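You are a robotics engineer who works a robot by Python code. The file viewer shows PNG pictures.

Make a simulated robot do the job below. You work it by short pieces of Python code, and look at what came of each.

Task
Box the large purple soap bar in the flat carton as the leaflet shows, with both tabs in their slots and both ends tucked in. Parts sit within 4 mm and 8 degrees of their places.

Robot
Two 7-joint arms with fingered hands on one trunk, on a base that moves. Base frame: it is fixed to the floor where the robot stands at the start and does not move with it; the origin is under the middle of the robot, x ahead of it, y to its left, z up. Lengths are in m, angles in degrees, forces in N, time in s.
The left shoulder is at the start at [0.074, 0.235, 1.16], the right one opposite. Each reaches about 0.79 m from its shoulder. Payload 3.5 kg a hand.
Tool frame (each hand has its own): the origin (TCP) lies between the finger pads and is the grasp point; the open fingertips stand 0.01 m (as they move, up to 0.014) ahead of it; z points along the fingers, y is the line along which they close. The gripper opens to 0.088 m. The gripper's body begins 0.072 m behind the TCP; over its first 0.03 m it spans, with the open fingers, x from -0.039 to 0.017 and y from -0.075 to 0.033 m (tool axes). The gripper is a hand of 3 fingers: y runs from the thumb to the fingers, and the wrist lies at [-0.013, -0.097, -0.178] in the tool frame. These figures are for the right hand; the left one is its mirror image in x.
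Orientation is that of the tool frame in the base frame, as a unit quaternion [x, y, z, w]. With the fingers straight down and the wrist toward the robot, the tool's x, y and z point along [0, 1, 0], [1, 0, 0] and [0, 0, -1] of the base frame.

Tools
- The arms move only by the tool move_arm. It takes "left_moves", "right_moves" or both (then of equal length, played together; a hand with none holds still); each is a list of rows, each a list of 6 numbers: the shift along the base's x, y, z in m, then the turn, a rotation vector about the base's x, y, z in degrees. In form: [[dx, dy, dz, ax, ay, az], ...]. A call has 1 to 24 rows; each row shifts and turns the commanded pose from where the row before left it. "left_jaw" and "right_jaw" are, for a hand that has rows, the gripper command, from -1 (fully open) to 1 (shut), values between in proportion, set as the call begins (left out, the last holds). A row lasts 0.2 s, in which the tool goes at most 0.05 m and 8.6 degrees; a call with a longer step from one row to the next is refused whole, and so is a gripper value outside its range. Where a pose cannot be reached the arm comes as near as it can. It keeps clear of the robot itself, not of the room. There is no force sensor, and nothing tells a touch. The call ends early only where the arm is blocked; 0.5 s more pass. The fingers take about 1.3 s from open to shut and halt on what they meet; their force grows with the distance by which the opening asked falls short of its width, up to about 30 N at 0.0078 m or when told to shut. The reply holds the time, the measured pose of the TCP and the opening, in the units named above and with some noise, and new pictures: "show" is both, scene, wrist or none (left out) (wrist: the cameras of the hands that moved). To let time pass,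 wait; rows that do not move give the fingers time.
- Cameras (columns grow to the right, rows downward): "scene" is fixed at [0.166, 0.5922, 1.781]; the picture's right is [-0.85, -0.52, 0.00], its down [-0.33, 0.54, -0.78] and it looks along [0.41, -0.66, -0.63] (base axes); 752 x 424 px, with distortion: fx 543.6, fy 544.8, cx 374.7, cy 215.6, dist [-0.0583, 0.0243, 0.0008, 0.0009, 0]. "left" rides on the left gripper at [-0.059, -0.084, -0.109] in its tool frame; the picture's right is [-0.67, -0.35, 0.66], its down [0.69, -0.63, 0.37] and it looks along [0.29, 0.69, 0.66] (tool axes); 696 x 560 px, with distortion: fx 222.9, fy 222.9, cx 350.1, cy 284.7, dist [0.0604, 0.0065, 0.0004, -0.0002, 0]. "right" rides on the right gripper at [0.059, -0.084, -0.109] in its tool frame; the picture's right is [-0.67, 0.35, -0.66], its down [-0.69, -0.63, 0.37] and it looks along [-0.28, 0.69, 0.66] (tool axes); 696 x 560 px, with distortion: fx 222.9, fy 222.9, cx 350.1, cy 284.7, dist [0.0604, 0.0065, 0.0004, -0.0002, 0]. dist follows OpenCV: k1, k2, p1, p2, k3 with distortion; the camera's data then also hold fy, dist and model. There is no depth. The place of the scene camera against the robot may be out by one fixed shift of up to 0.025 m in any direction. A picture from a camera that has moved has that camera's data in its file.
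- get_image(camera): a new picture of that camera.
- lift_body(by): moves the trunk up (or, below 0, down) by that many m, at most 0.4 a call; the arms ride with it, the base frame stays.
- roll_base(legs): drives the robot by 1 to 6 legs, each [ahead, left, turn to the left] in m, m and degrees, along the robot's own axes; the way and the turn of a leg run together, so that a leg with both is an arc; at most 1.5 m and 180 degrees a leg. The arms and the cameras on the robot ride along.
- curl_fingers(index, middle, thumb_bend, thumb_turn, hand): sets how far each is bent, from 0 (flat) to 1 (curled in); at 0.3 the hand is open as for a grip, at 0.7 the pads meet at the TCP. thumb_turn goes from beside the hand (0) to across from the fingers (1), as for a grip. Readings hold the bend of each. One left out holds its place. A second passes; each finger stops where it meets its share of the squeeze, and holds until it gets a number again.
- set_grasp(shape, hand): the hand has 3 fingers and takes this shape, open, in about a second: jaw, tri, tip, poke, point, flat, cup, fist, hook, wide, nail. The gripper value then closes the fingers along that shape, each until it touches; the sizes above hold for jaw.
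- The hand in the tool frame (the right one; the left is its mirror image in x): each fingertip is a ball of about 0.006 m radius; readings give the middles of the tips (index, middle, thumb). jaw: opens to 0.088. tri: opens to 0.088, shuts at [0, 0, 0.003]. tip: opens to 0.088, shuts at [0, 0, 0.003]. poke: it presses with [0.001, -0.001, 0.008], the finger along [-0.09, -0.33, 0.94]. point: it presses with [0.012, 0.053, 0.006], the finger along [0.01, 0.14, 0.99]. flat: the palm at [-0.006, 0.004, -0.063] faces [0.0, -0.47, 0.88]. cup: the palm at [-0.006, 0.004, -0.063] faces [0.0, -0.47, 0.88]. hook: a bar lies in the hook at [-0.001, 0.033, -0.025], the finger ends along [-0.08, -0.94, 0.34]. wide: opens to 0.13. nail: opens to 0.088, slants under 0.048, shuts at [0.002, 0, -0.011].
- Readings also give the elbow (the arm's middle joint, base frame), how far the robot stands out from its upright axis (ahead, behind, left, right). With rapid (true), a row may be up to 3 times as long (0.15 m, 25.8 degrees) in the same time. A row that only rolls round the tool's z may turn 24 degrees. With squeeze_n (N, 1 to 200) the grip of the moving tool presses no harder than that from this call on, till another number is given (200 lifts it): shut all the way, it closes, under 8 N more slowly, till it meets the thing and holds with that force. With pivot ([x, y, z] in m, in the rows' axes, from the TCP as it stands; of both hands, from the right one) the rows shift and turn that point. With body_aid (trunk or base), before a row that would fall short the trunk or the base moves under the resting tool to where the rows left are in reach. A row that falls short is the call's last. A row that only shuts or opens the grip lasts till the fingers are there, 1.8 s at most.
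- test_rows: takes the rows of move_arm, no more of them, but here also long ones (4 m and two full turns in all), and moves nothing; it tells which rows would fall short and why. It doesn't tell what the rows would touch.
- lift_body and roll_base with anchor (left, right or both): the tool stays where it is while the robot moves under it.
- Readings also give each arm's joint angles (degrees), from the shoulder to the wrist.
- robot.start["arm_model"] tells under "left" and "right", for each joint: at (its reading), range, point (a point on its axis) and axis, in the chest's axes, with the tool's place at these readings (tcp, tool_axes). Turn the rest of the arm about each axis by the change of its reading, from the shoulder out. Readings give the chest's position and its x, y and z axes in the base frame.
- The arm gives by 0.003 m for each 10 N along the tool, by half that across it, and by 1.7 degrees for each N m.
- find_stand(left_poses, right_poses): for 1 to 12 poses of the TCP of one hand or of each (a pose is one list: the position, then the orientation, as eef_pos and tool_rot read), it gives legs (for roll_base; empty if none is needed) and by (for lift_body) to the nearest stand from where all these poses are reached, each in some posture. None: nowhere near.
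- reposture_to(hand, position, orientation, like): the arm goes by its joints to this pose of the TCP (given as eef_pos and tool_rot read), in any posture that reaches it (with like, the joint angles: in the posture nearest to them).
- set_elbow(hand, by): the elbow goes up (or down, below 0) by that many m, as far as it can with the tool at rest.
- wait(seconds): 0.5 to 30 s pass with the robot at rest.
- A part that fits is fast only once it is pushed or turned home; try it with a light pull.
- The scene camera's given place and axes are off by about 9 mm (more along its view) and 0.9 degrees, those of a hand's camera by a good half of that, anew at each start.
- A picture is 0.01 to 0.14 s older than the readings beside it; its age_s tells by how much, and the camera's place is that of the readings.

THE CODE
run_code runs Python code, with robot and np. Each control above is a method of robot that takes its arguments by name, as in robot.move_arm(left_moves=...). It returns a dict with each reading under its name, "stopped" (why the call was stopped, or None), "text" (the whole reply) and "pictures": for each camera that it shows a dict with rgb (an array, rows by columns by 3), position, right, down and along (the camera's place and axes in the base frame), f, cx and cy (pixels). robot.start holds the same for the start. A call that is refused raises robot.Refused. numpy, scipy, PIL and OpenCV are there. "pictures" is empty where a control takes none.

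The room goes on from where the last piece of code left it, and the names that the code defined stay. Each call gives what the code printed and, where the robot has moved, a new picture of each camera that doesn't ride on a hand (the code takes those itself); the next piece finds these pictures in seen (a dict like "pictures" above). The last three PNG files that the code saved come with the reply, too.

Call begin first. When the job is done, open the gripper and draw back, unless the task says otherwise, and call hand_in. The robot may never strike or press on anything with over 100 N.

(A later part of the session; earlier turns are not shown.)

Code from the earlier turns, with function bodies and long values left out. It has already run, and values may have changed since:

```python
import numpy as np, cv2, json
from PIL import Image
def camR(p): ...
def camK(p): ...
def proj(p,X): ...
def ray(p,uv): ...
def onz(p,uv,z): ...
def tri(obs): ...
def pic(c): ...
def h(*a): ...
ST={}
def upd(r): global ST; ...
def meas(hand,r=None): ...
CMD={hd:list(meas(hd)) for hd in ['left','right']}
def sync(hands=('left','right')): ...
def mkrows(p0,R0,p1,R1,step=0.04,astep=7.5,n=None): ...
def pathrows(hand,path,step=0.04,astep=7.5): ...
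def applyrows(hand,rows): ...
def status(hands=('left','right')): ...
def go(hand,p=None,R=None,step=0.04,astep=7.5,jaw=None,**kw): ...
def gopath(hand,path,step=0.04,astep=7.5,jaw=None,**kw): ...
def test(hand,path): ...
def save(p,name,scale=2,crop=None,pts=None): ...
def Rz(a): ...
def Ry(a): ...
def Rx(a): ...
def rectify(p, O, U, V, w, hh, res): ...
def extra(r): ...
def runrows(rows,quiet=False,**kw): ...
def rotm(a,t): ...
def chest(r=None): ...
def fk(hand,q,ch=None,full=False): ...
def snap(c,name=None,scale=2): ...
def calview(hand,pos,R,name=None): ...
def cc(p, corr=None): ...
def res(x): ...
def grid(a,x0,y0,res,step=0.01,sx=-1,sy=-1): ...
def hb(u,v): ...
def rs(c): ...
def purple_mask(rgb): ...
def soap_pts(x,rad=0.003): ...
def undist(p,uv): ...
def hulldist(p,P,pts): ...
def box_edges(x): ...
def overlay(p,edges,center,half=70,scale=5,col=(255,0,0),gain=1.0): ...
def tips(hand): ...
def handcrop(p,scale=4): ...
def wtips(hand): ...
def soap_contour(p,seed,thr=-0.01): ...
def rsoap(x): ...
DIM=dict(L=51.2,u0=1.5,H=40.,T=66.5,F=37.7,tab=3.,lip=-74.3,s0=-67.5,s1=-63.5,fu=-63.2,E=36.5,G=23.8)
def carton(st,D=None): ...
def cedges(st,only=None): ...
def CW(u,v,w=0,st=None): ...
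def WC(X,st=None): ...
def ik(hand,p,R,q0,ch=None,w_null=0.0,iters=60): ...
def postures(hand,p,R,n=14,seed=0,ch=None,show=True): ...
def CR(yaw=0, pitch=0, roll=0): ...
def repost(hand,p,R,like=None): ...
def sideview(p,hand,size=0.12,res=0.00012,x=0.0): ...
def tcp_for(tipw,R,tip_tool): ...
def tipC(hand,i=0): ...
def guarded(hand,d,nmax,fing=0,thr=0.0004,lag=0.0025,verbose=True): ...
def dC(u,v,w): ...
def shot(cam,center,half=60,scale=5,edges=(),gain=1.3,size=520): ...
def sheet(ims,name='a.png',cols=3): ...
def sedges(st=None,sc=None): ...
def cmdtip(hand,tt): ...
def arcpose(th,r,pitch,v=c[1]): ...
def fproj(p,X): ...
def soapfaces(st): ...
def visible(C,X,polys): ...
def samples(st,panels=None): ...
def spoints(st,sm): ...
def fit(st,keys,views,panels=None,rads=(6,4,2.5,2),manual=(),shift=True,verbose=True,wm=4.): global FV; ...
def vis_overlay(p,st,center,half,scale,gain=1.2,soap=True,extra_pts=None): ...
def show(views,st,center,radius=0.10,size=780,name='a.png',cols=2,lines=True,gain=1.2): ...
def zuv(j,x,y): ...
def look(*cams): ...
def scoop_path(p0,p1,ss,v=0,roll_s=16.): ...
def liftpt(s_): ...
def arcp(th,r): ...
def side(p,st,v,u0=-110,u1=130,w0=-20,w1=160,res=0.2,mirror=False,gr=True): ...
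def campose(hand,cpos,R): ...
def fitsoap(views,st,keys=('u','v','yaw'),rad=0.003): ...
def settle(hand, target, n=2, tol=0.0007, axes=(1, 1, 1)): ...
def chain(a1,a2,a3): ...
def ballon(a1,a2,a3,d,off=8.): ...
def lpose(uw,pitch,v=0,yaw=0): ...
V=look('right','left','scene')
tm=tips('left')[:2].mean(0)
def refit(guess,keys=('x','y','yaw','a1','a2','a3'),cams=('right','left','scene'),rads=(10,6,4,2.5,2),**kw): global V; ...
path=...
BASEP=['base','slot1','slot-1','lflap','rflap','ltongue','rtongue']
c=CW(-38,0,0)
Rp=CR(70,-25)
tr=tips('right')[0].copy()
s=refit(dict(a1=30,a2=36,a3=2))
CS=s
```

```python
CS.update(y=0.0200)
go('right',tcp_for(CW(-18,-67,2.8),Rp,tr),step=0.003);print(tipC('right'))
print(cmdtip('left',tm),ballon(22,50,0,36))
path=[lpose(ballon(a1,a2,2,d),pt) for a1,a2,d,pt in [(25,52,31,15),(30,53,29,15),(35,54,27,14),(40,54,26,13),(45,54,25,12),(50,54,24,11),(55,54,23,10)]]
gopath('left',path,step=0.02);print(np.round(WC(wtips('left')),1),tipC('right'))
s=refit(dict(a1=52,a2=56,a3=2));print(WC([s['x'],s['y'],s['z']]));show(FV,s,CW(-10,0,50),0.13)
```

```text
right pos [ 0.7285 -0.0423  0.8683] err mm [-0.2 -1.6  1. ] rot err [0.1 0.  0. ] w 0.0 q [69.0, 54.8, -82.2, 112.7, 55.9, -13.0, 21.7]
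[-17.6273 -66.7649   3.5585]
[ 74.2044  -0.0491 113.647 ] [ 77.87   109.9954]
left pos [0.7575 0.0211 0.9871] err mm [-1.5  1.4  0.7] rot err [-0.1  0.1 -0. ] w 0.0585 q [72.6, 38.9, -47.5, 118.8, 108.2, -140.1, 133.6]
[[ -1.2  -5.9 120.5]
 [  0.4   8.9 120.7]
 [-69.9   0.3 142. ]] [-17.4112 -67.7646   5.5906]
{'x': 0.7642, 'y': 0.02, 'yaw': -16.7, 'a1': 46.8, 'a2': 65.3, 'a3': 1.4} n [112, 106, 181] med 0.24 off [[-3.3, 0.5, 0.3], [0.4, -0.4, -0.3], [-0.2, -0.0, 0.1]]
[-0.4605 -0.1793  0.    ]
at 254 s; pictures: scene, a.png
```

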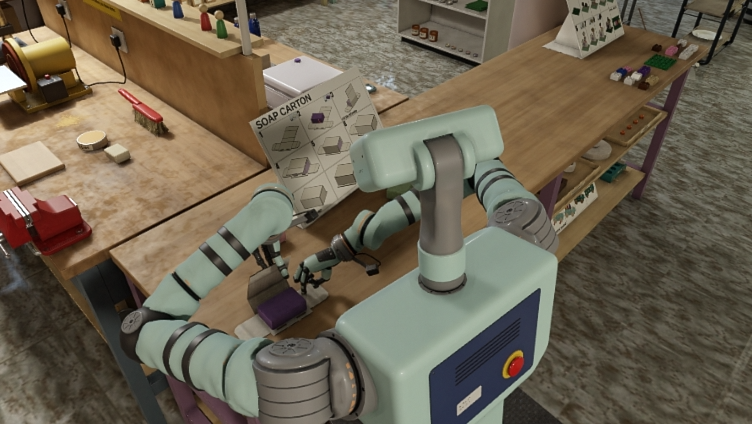

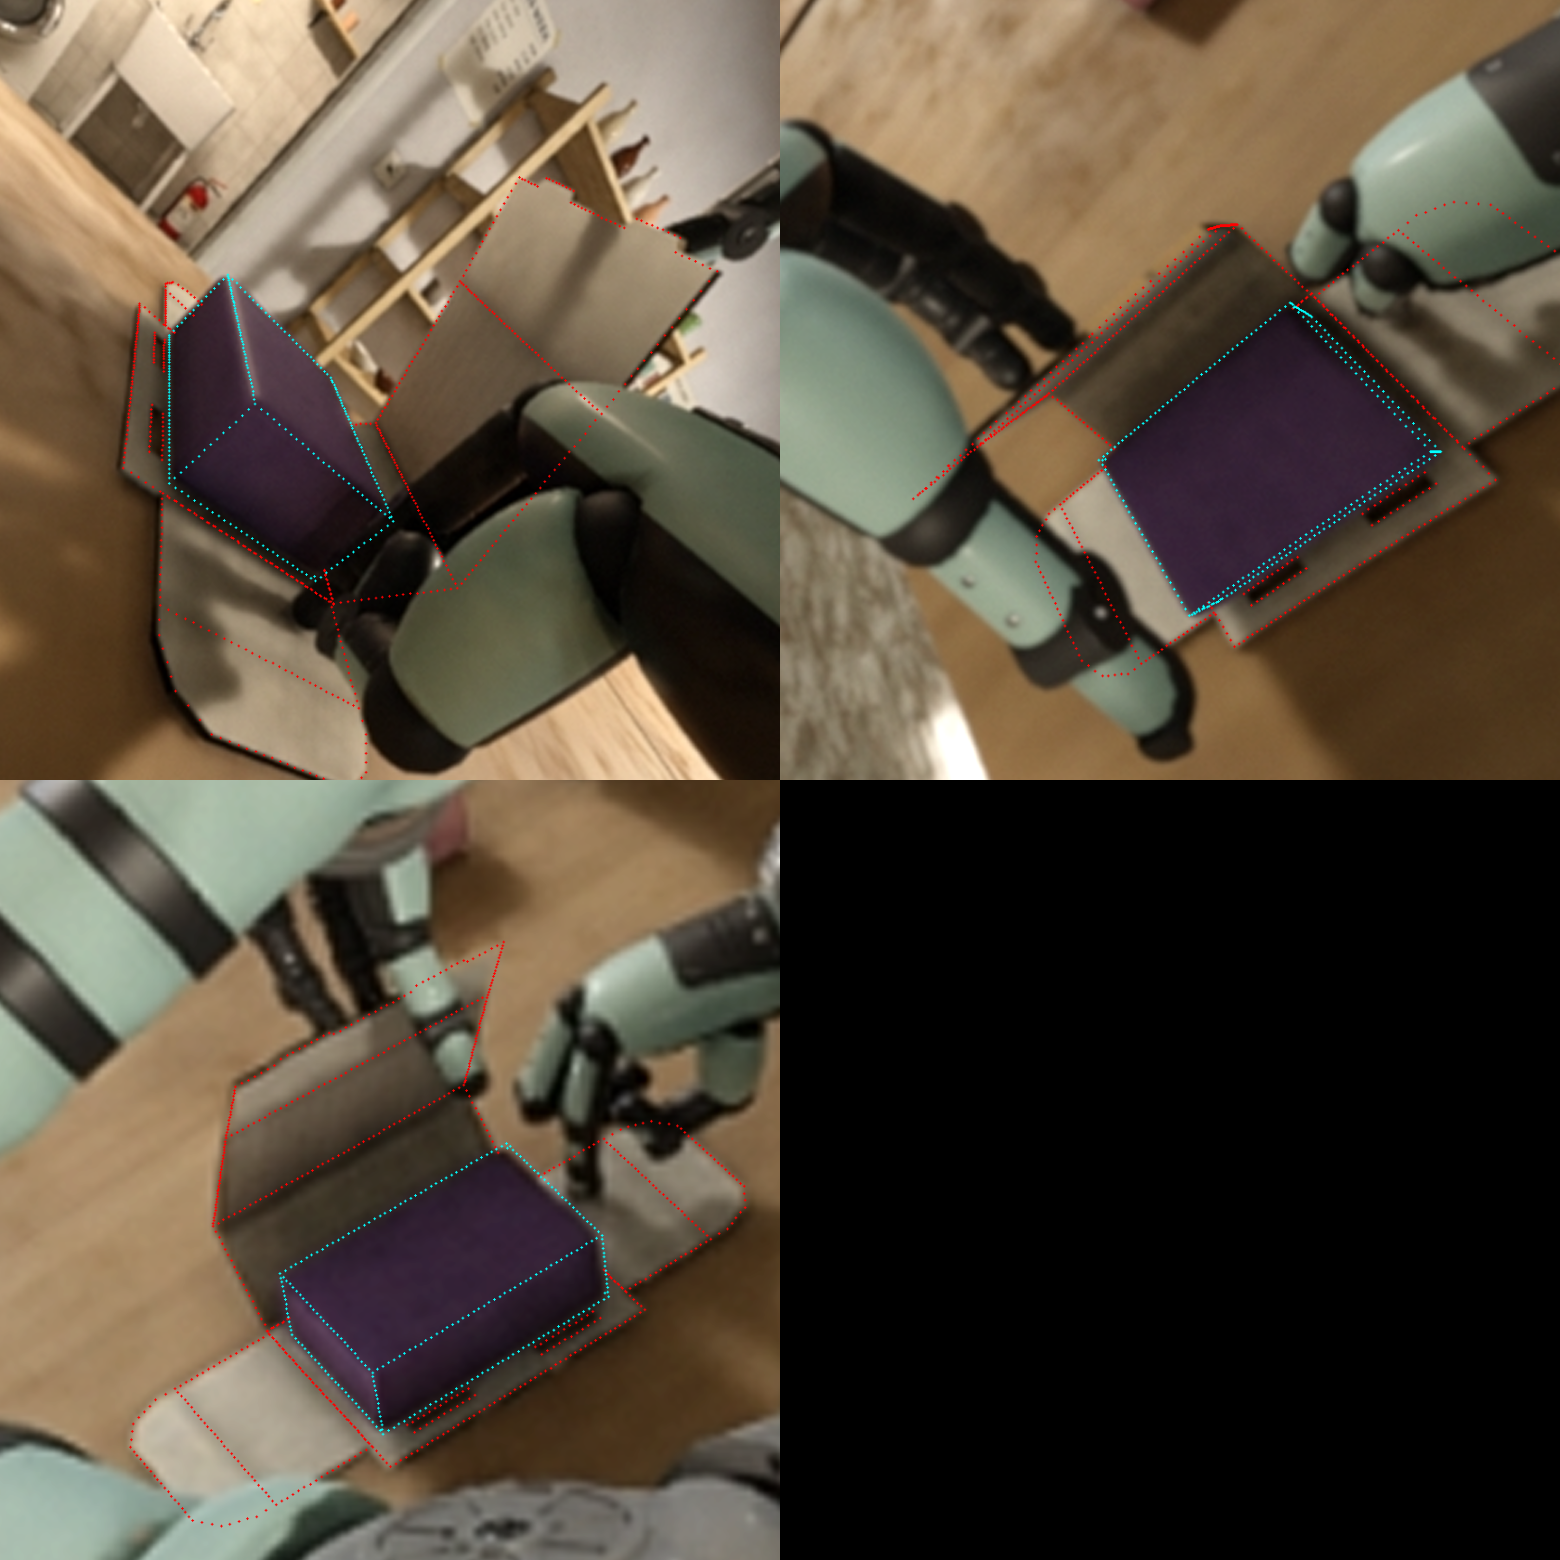

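```python
CS=dict(s)
def contact_d(st,tipc):
    c=chain(st['a1'],st['a2'],st['a3']);t=(c[3]-c[2])/DIM['F'];n=np.array([t[1],-t[0]]);r=np.array([tipc[0],tipc[2]])-c[2];return r@t,r@n
d0,off0=contact_d(CS,WC(wtips('left')[:2].mean(0)));print(d0,off0)
ang0=CS['a1']+CS['a2']+CS['a3']
def foldpose(a1,a2,a3,pt,p0=10):
    d=d0-7*np.radians((a1+a2+a3-ang0)+(pt-p0))
    return lpose(ballon(a1,a2,a3,d,off0),pt)
path=[foldpose(a1,64,1.5,10-(a1-47)*0.2) for a1 in np.arange(51,96,4)]
print(test('left',path)['text'])
gopath('left',path,step=0.02);print(np.round(WC(wtips('left')),1),tipC('right'))
s=refit(dict(a1=94,a2=66,a3=2));print(WC([s['x'],s['y'],s['z']]));show(FV,s,CW(-35,0,35),0.11)
```

```text
28.87190076007951 8.32449126722492
every row is in reach
left fingertips at the last pose, as now bent (base frame): [[0.68, 0.038, 0.942], [0.685, 0.053, 0.942], [0.613, 0.066, 0.951]]
left pos [0.6741 0.0457 0.9461] err mm [-1.3  1.   1.3] rot err [-0.2 -0.   0.1] w 0.0589 q [79.7, 42.4, -70.9, 140.5, 98.6, -138.0, 160.9]
[[ -86.4   -6.7   80.4]
 [ -87.     7.6   79.6]
 [-158.4   -0.1   90.1]] [-21.9835 -74.0462   6.0182]
{'x': 0.7626, 'y': 0.02, 'yaw': -16.8, 'a1': 82.4, 'a2': 79.2, 'a3': -2.0} n [101, 174, 134] med 0.22 off [[-3.8, -0.2, 1.2], [0.2, -0.0, -0.1], [-0.1, 0.2, -0.1]]
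[-1.6055 -0.4459  0.    ]
at 257 s; pictures: scene, a.png
```

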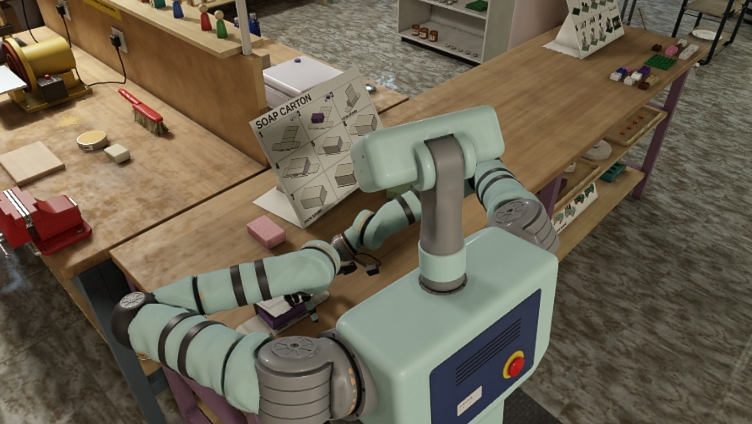

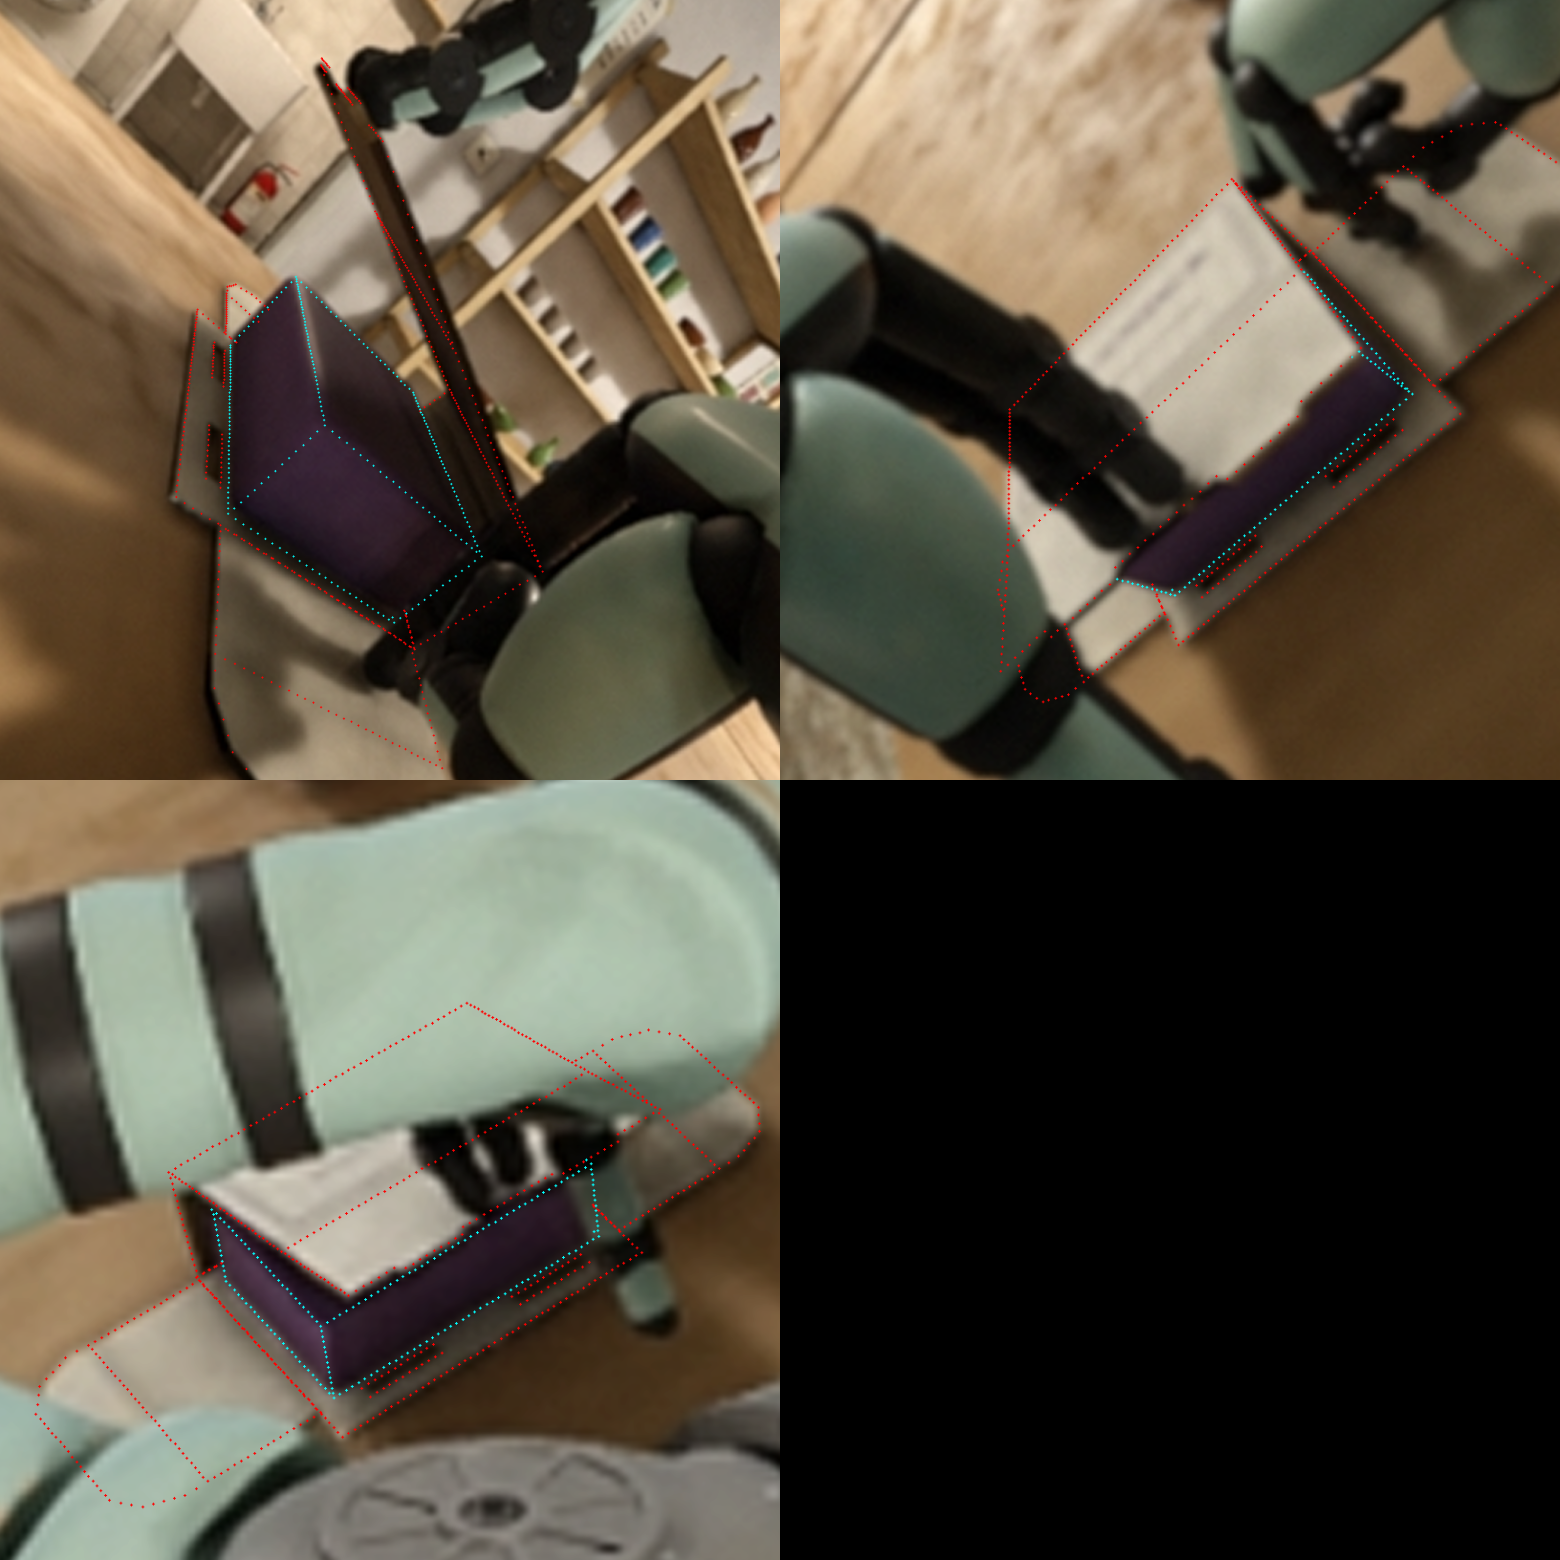

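```python
status();print(tips('right')[0],tr)
CS=dict(s)
gopath('left',[lpose((-70,105),2),lpose((-45,130),4),lpose((-15,150),6),lpose((20,165),8)],step=0.02)
go('right',CMD['right'][0]+dC(0,-5,12),step=0.005)
Rv=CR(48,-20);go('right',campose('right',CW(-85,-205,115),Rv),Rv,step=0.025)
V=look('right','left','scene');show(V,CS,CW(-15,0,45),0.12,lines=False)
s=fit(dict(CS,a1=58,a2=52,a3=0),['x','y','yaw'],V,panels=BASEP)
Image.fromarray(side(FV[0],s,-51,w1=140)).save('b.png')
```

```text
left pos [0.6741 0.0457 0.9461] err mm [-1.3  1.   1.3] rot err [-0.2 -0.   0.1] w 0.0589 q [79.7, 42.4, -70.9, 140.5, 98.6, -138.0, 160.9]
right pos [ 0.7281 -0.0418  0.8699] err mm [-0.6 -1.1  2.6] rot err [0.2 0.1 0.1] w 0.0 q [69.3, 54.8, -82.3, 112.7, 56.2, -13.0, 21.8]
[ 0.0033 -0.0061 -0.0011] [0.0018 0.     0.0024]
left pos [0.7748 0.0157 1.0317] err mm [0.9 1.2 0.5] rot err [-0.1  0.3  0.3] w 0.0591 q [83.6, 43.8, -51.8, 115.4, 110.6, -131.8, 129.6]
right pos [ 0.728  -0.0452  0.878 ] err mm [ 0.7  0.3 -1.3] rot err [ 0.1  0.1 -0.1] w 0.0 q [70.6, 56.4, -82.5, 114.2, 57.1, -13.3, 22.2]
right pos [ 0.7507 -0.1437  0.906 ] err mm [-1.3 -1.7  2.4] rot err [-0.1  0.1 -0.2] w 0.0 q [61.4, 64.9, -66.3, 118.2, 52.4, -33.5, 44.4]
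{'x': 0.763, 'y': 0.0194, 'yaw': -17.1} n [78, 87, 111] med 0.22 off [[-0.8, -0.4, 1.4], [1.2, 1.3, 0.2], [0.0, 0.0, 0.1]]
at 262 s; pictures: scene, a.png, b.png
```

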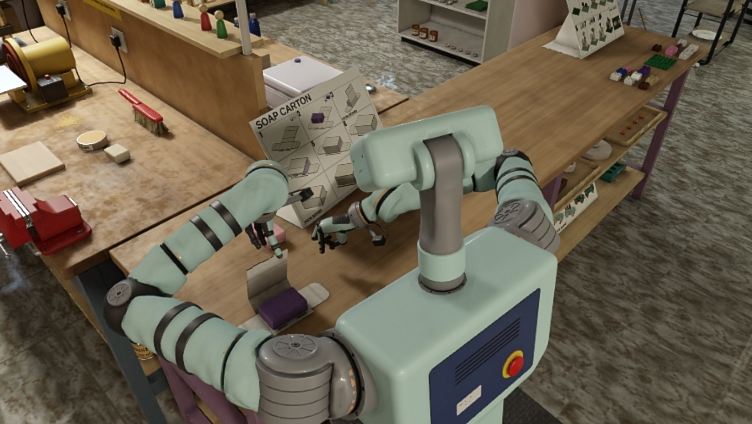

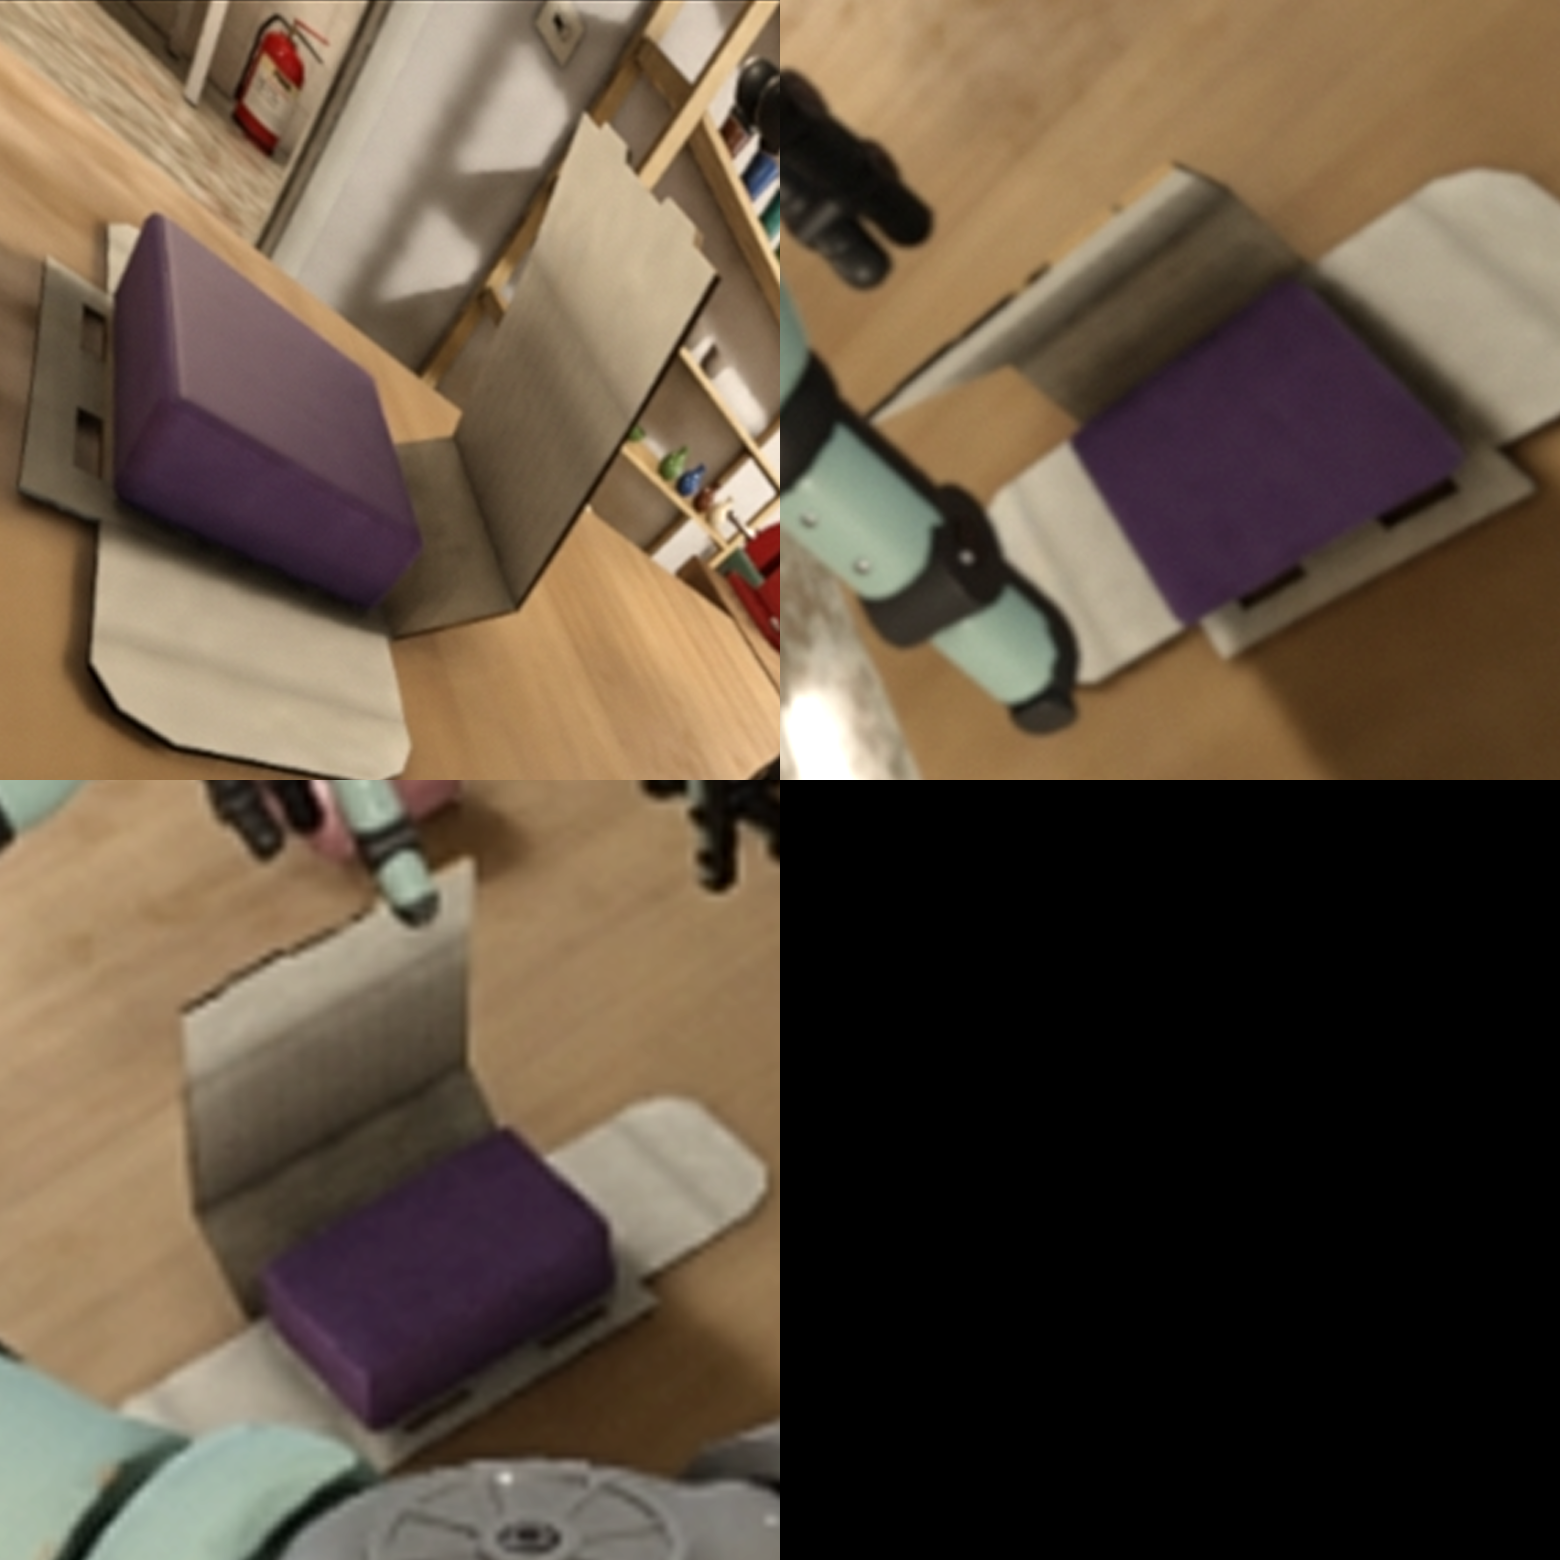

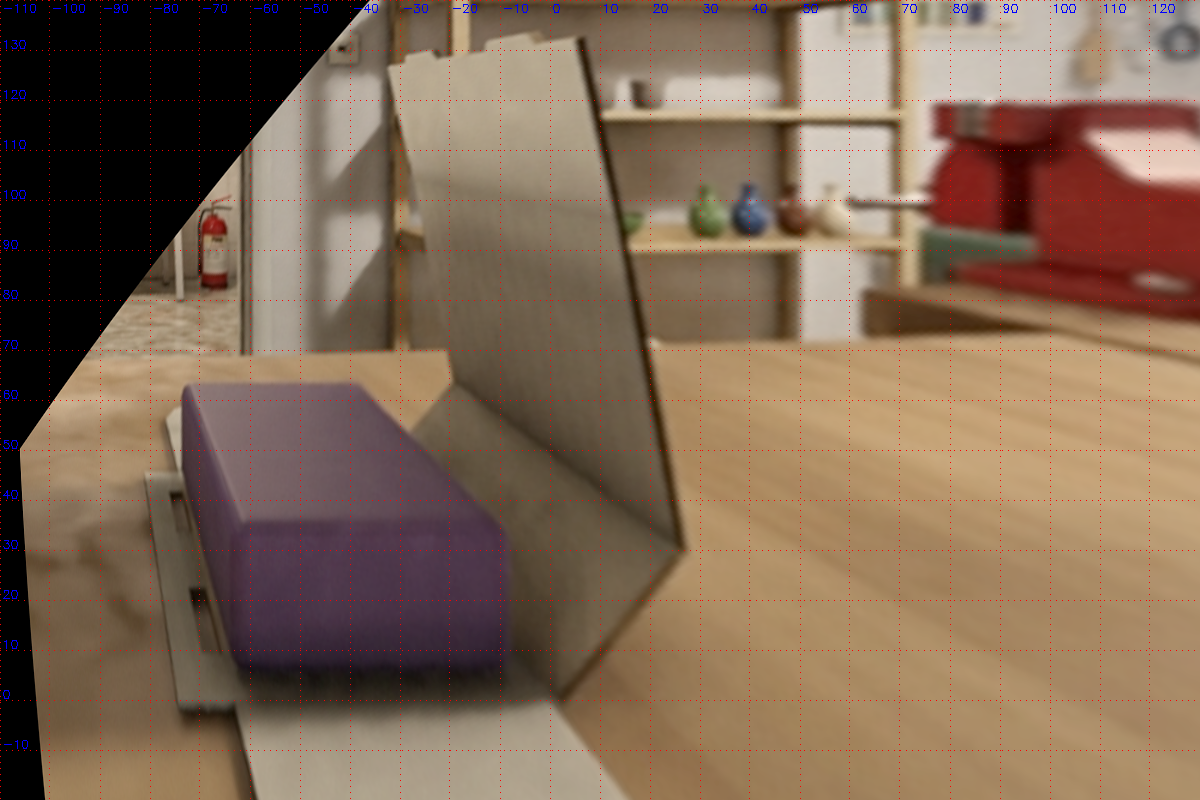

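```python
CS=fit(dict(s,a1=50,a2=51,a3=0),['x','y','yaw','a1','a2','a3'],V)
SOAPC=fitsoap(FV,CS)
upd(robot.set_grasp(shape='wide',hand='left'))
gopath('left',[(CW(20,60,175),CR(0,0)),(CW(30,135,120),CR(0,0))])
go('right',campose('right',CW(-20,-170,150),Rv),Rv,step=0.025)
upd(robot.move_arm(left_moves=[[0]*6],left_jaw=-1,squeeze_n=200))
go('left',CW(-110,40,150),CR(0,0)) if False else None
p=cc(snap('right'));save(p,'b.png')
```

```text
{'x': 0.7627, 'y': 0.0189, 'yaw': -17.1, 'a1': 48.1, 'a2': 55.2, 'a3': -1.0} n [131, 183, 181] med 0.24 off [[-0.8, -0.3, 0.7], [0.8, 0.7, -0.2], [-0.0, -0.1, 0.2]]
{'u': -33.35, 'v': -0.58, 'yaw': 1.49, 'l': 91.0, 'w': 56.0, 'h': 30.5} 0.5588058531280475
left pos [0.8301 0.1397 0.9821] err mm [-0.8  0.5 -0.2] rot err [-0.1  0.1 -0.2] w 0.1294 q [54.0, 59.5, -33.1, 127.2, 87.6, -117.4, 102.9]
right pos [ 0.8211 -0.1256  0.937 ] err mm [-2.5  2.3 -1.6] rot err [0.  0.1 0. ] w 0.0 q [73.9, 56.7, -70.7, 104.3, 65.5, -32.7, 36.8]
at 267 s; pictures: scene, b.png
```

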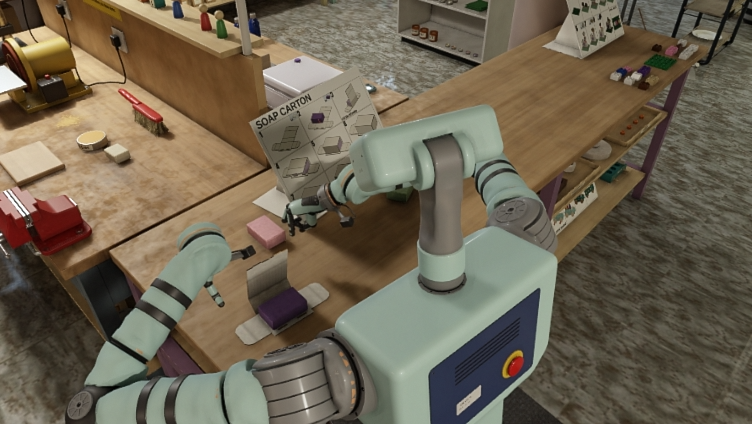

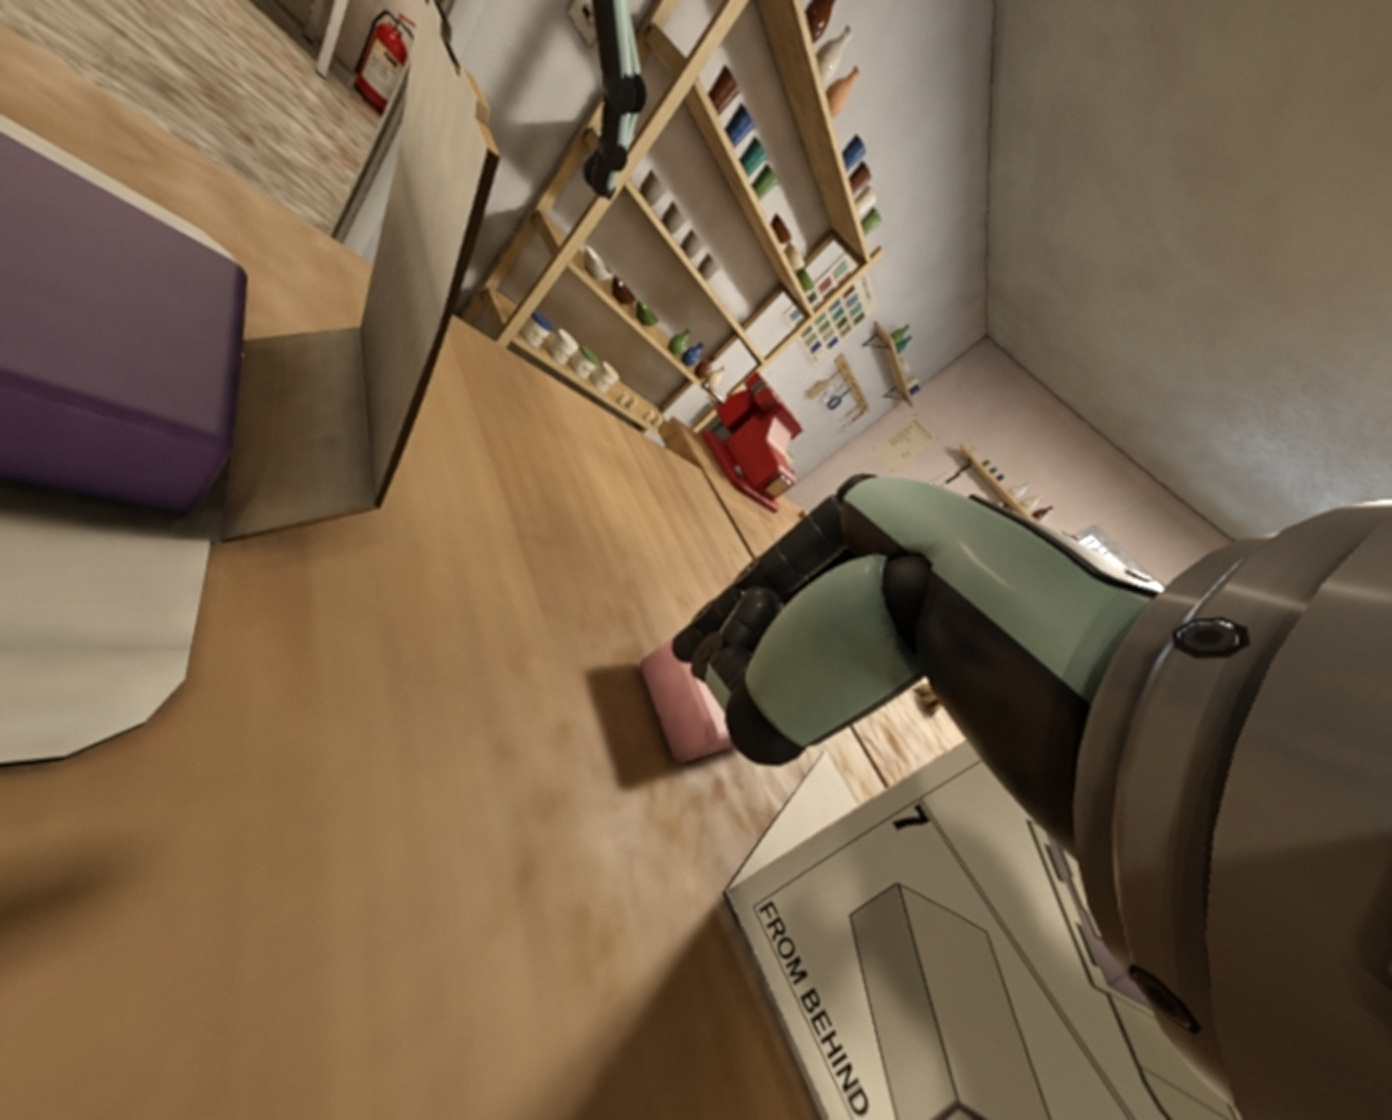

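```python
gopath('left',[(CW(120,110,90),CR(0,0)),(CW(135,40,60),CR(0,0))])
ims=[];PROF={}
for j in (-1,-0.7,-0.45,-0.3):
    upd(robot.move_arm(left_moves=[[0]*6],left_jaw=j));upd(robot.wait(seconds=0.5))
    print(j,ST['left_width'],tips('left').tolist());PROF[j]=tips('left').copy()
    p=cc(snap('right'));P,R=meas('left');M=R.as_matrix()
    a=rectify(p,P+M@np.array([-0.002,-0.08,-0.09]),M[:,1],M[:,2],0.16,0.11,0.0002)
    a=np.clip(255*(a/255.)**0.6,0,255).astype(np.uint8)
    for t in tips('left'): cv2.circle(a,(int((t[1]+0.08)/0.0002),int((t[2]+0.09)/0.0002)),30,(0,255,0),1)
    ims.append(grid(a,-0.08,-0.09,0.0002,sx=1,sy=1))
sheet(ims,cols=2)
```

```text
left pos [0.9019 0.0185 0.9236] err mm [-1.5  0.9  1.3] rot err [-0.1  0.2 -0.2] w 0.1294 q [62.1, 35.1, -41.9, 96.3, 66.5, -107.4, 90.1]
-1 0.1294 [[-0.0052, 0.0716, -0.0122], [0.0087, 0.0712, -0.0109], [-0.0004, -0.071, -0.0127]]
-0.7 0.1101 [[-0.0055, 0.0603, -0.0051], [0.009, 0.0612, -0.0026], [0.0006, -0.062, -0.0055]]
-0.45 0.0937 [[-0.0052, 0.0523, 0.0011], [0.0088, 0.053, 0.0019], [0.0009, -0.0537, 0.0001]]
-0.3 0.0804 [[-0.0055, 0.048, 0.0027], [0.0094, 0.0491, 0.0033], [-0.0001, -0.0479, 0.0018]]
at 275 s; pictures: scene, a.png
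```

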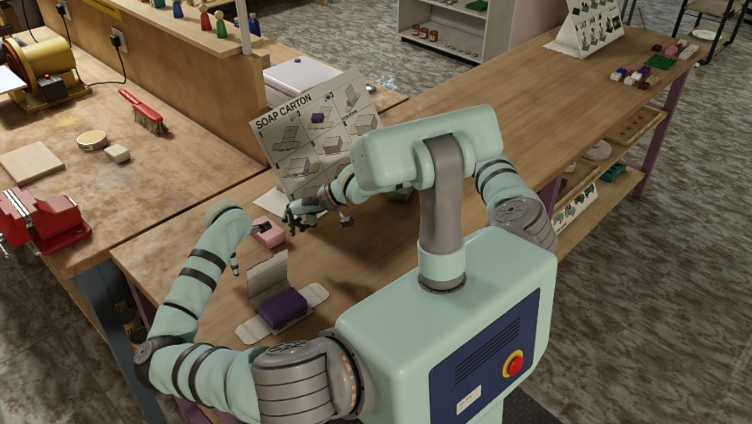

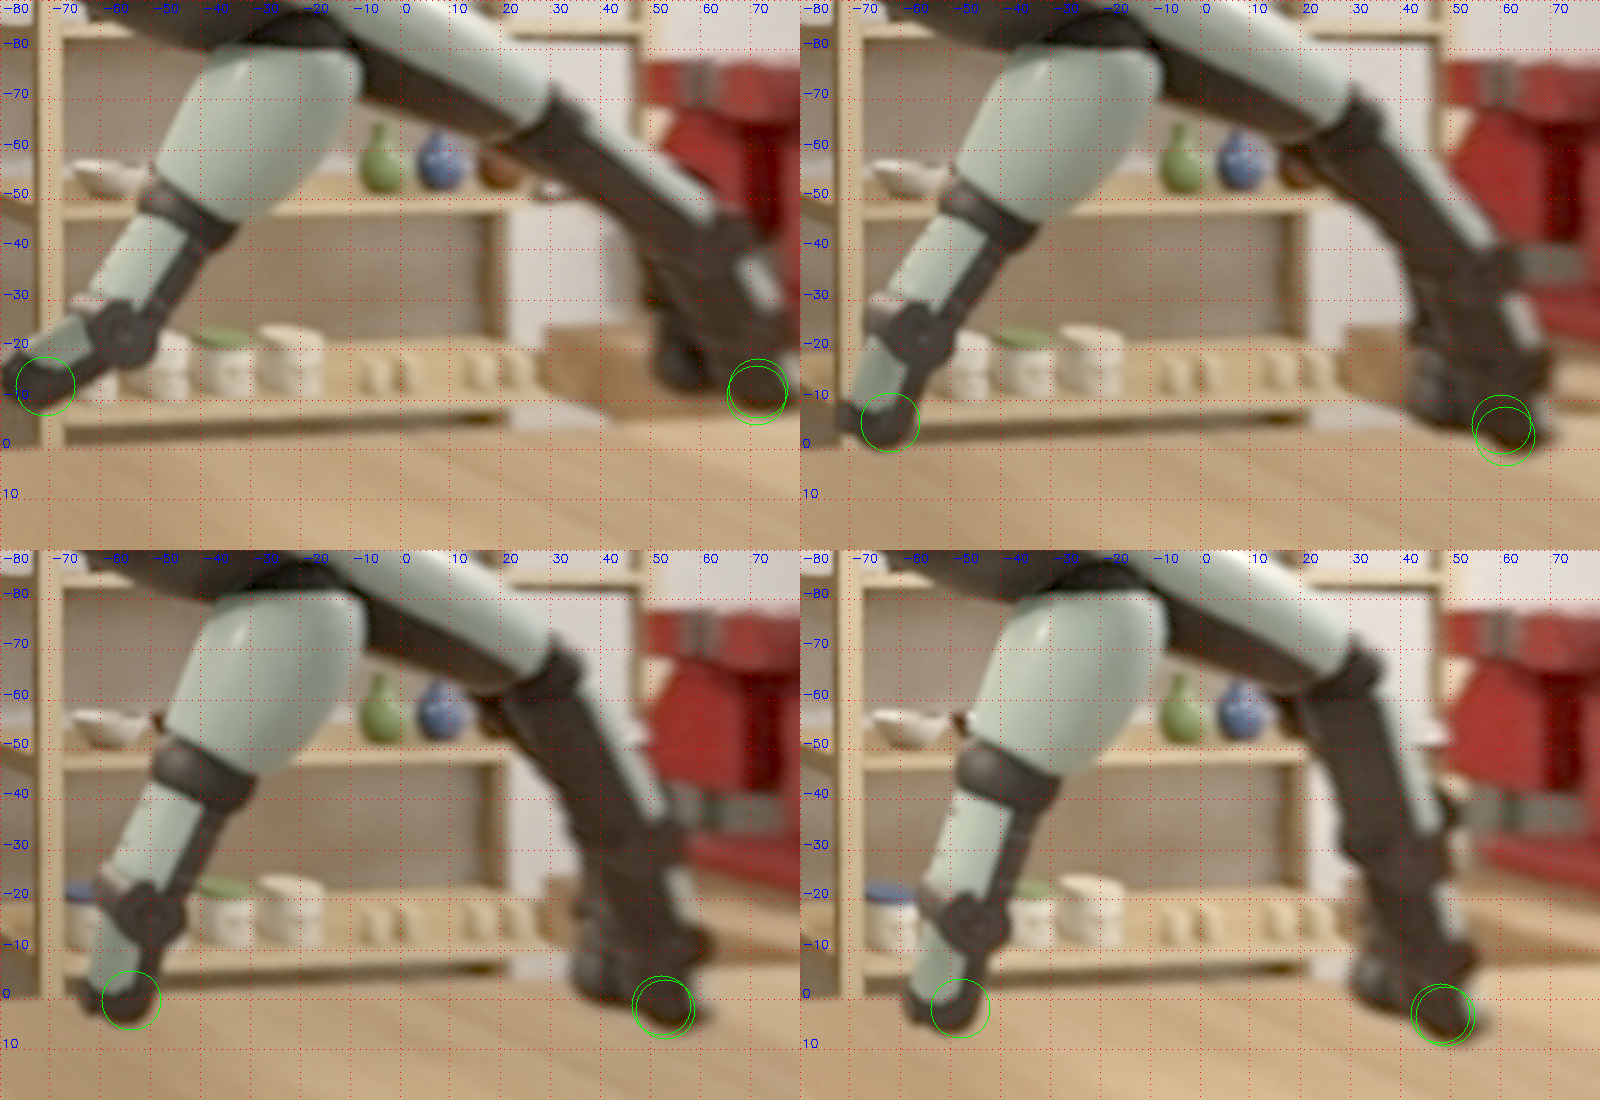

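```python
upd(robot.set_grasp(shape='poke',hand='right'))
upd(robot.move_arm(left_moves=[[0]*6],right_moves=[[0]*6],left_jaw=-0.7,squeeze_n=200));upd(robot.wait(seconds=0.5))
tr=tips('right')[0].copy();print(tr,tips('left').tolist(),ST['left_width'])
Rp=CR(70,-25)
gopath('right',[(tcp_for(CW(0,-115,45),Rp,tr),Rp),(tcp_for(CW(-12,-76,20),Rp,tr),Rp)],step=0.025)
go('right',tcp_for(CW(-12,-76,3.0),Rp,tr),step=0.003);print(tipC('right'),tips('right')[0])
tt=tips('left')[2].copy()
def tpose(uw,pitch,v=0):
    R=CR(0,pitch);return tcp_for(CW(uw[0],v,uw[1]),R,tt),R
print(ballon(48,55,0,22,20))
gopath('left',[tpose((70,118),0),tpose(ballon(48,55,0,22,16),0)],step=0.025)
states=[(48,55,0),(54,59,1),(60,64,2),(66,68,3),(72,72,4),(78,76,5)]
gopath('left',[tpose(ballon(a,b,c,22,8.5),0) for a,b,c in states],step=0.02)
print(np.round(WC(wtips('left')),1),tipC('right'))
s=refit(dict(a1=76,a2=78,a3=3));print(WC([s['x'],s['y'],s['z']]),contact_d(s,WC(wtips('left')[2],s)));show(FV,s,CW(-35,0,40),0.11)
```

```text
[ 0.002  -0.0009  0.0019] [[-0.0052, 0.0604, -0.0034], [0.0094, 0.0605, -0.0034], [0.0001, -0.061, -0.0053]] 0.1105
right pos [ 0.7289 -0.0514  0.8839] err mm [-1.6 -0.  -0.5] rot err [ 0.3  0.2 -0. ] w 0.0 q [66.5, 56.6, -76.4, 114.2, 69.5, -17.2, 10.2]
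right pos [ 0.7302 -0.052   0.869 ] err mm [-0.3 -0.6  1.6] rot err [ 0.3  0.1 -0. ] w 0.0 q [65.4, 55.6, -77.5, 112.3, 69.0, -15.2, 8.0]
[-12.311  -75.1881   5.1148] [0.0027 0.0005 0.002 ]
[ 27.8445 120.4566]
left pos [ 0.8431 -0.0058  0.9764] err mm [-0.7  0.3 -0.2] rot err [-0.1 -0.1 -0.2] w 0.1105 q [67.9, 33.1, -42.8, 106.1, 79.9, -126.3, 108.6]
left pos [0.7532 0.021  0.9408] err mm [-3.3  0.3 -0.3] rot err [-0.2  0.1 -0.2] w 0.1105 q [63.0, 36.4, -51.4, 125.6, 86.2, -137.9, 131.8]
[[ 50.7  -6.1  83.9]
 [ 50.9   8.4  81.8]
 [-70.1  -0.7  84. ]] [-11.2369 -74.5651   3.4231]
{'x': 0.7616, 'y': 0.0206, 'yaw': -17.1, 'a1': 82.3, 'a2': 73.9, 'a3': -4.4} n [99, 151, 235] med 0.24 off [[-4.3, 0.1, 1.9], [0.3, -0.5, -0.6], [-0.2, 1.8, -0.1]]
[-1.4635  1.2563  0.    ] (np.float64(21.230106672279828), np.float64(8.584498856454209))
at 285 s; pictures: scene, a.png
```

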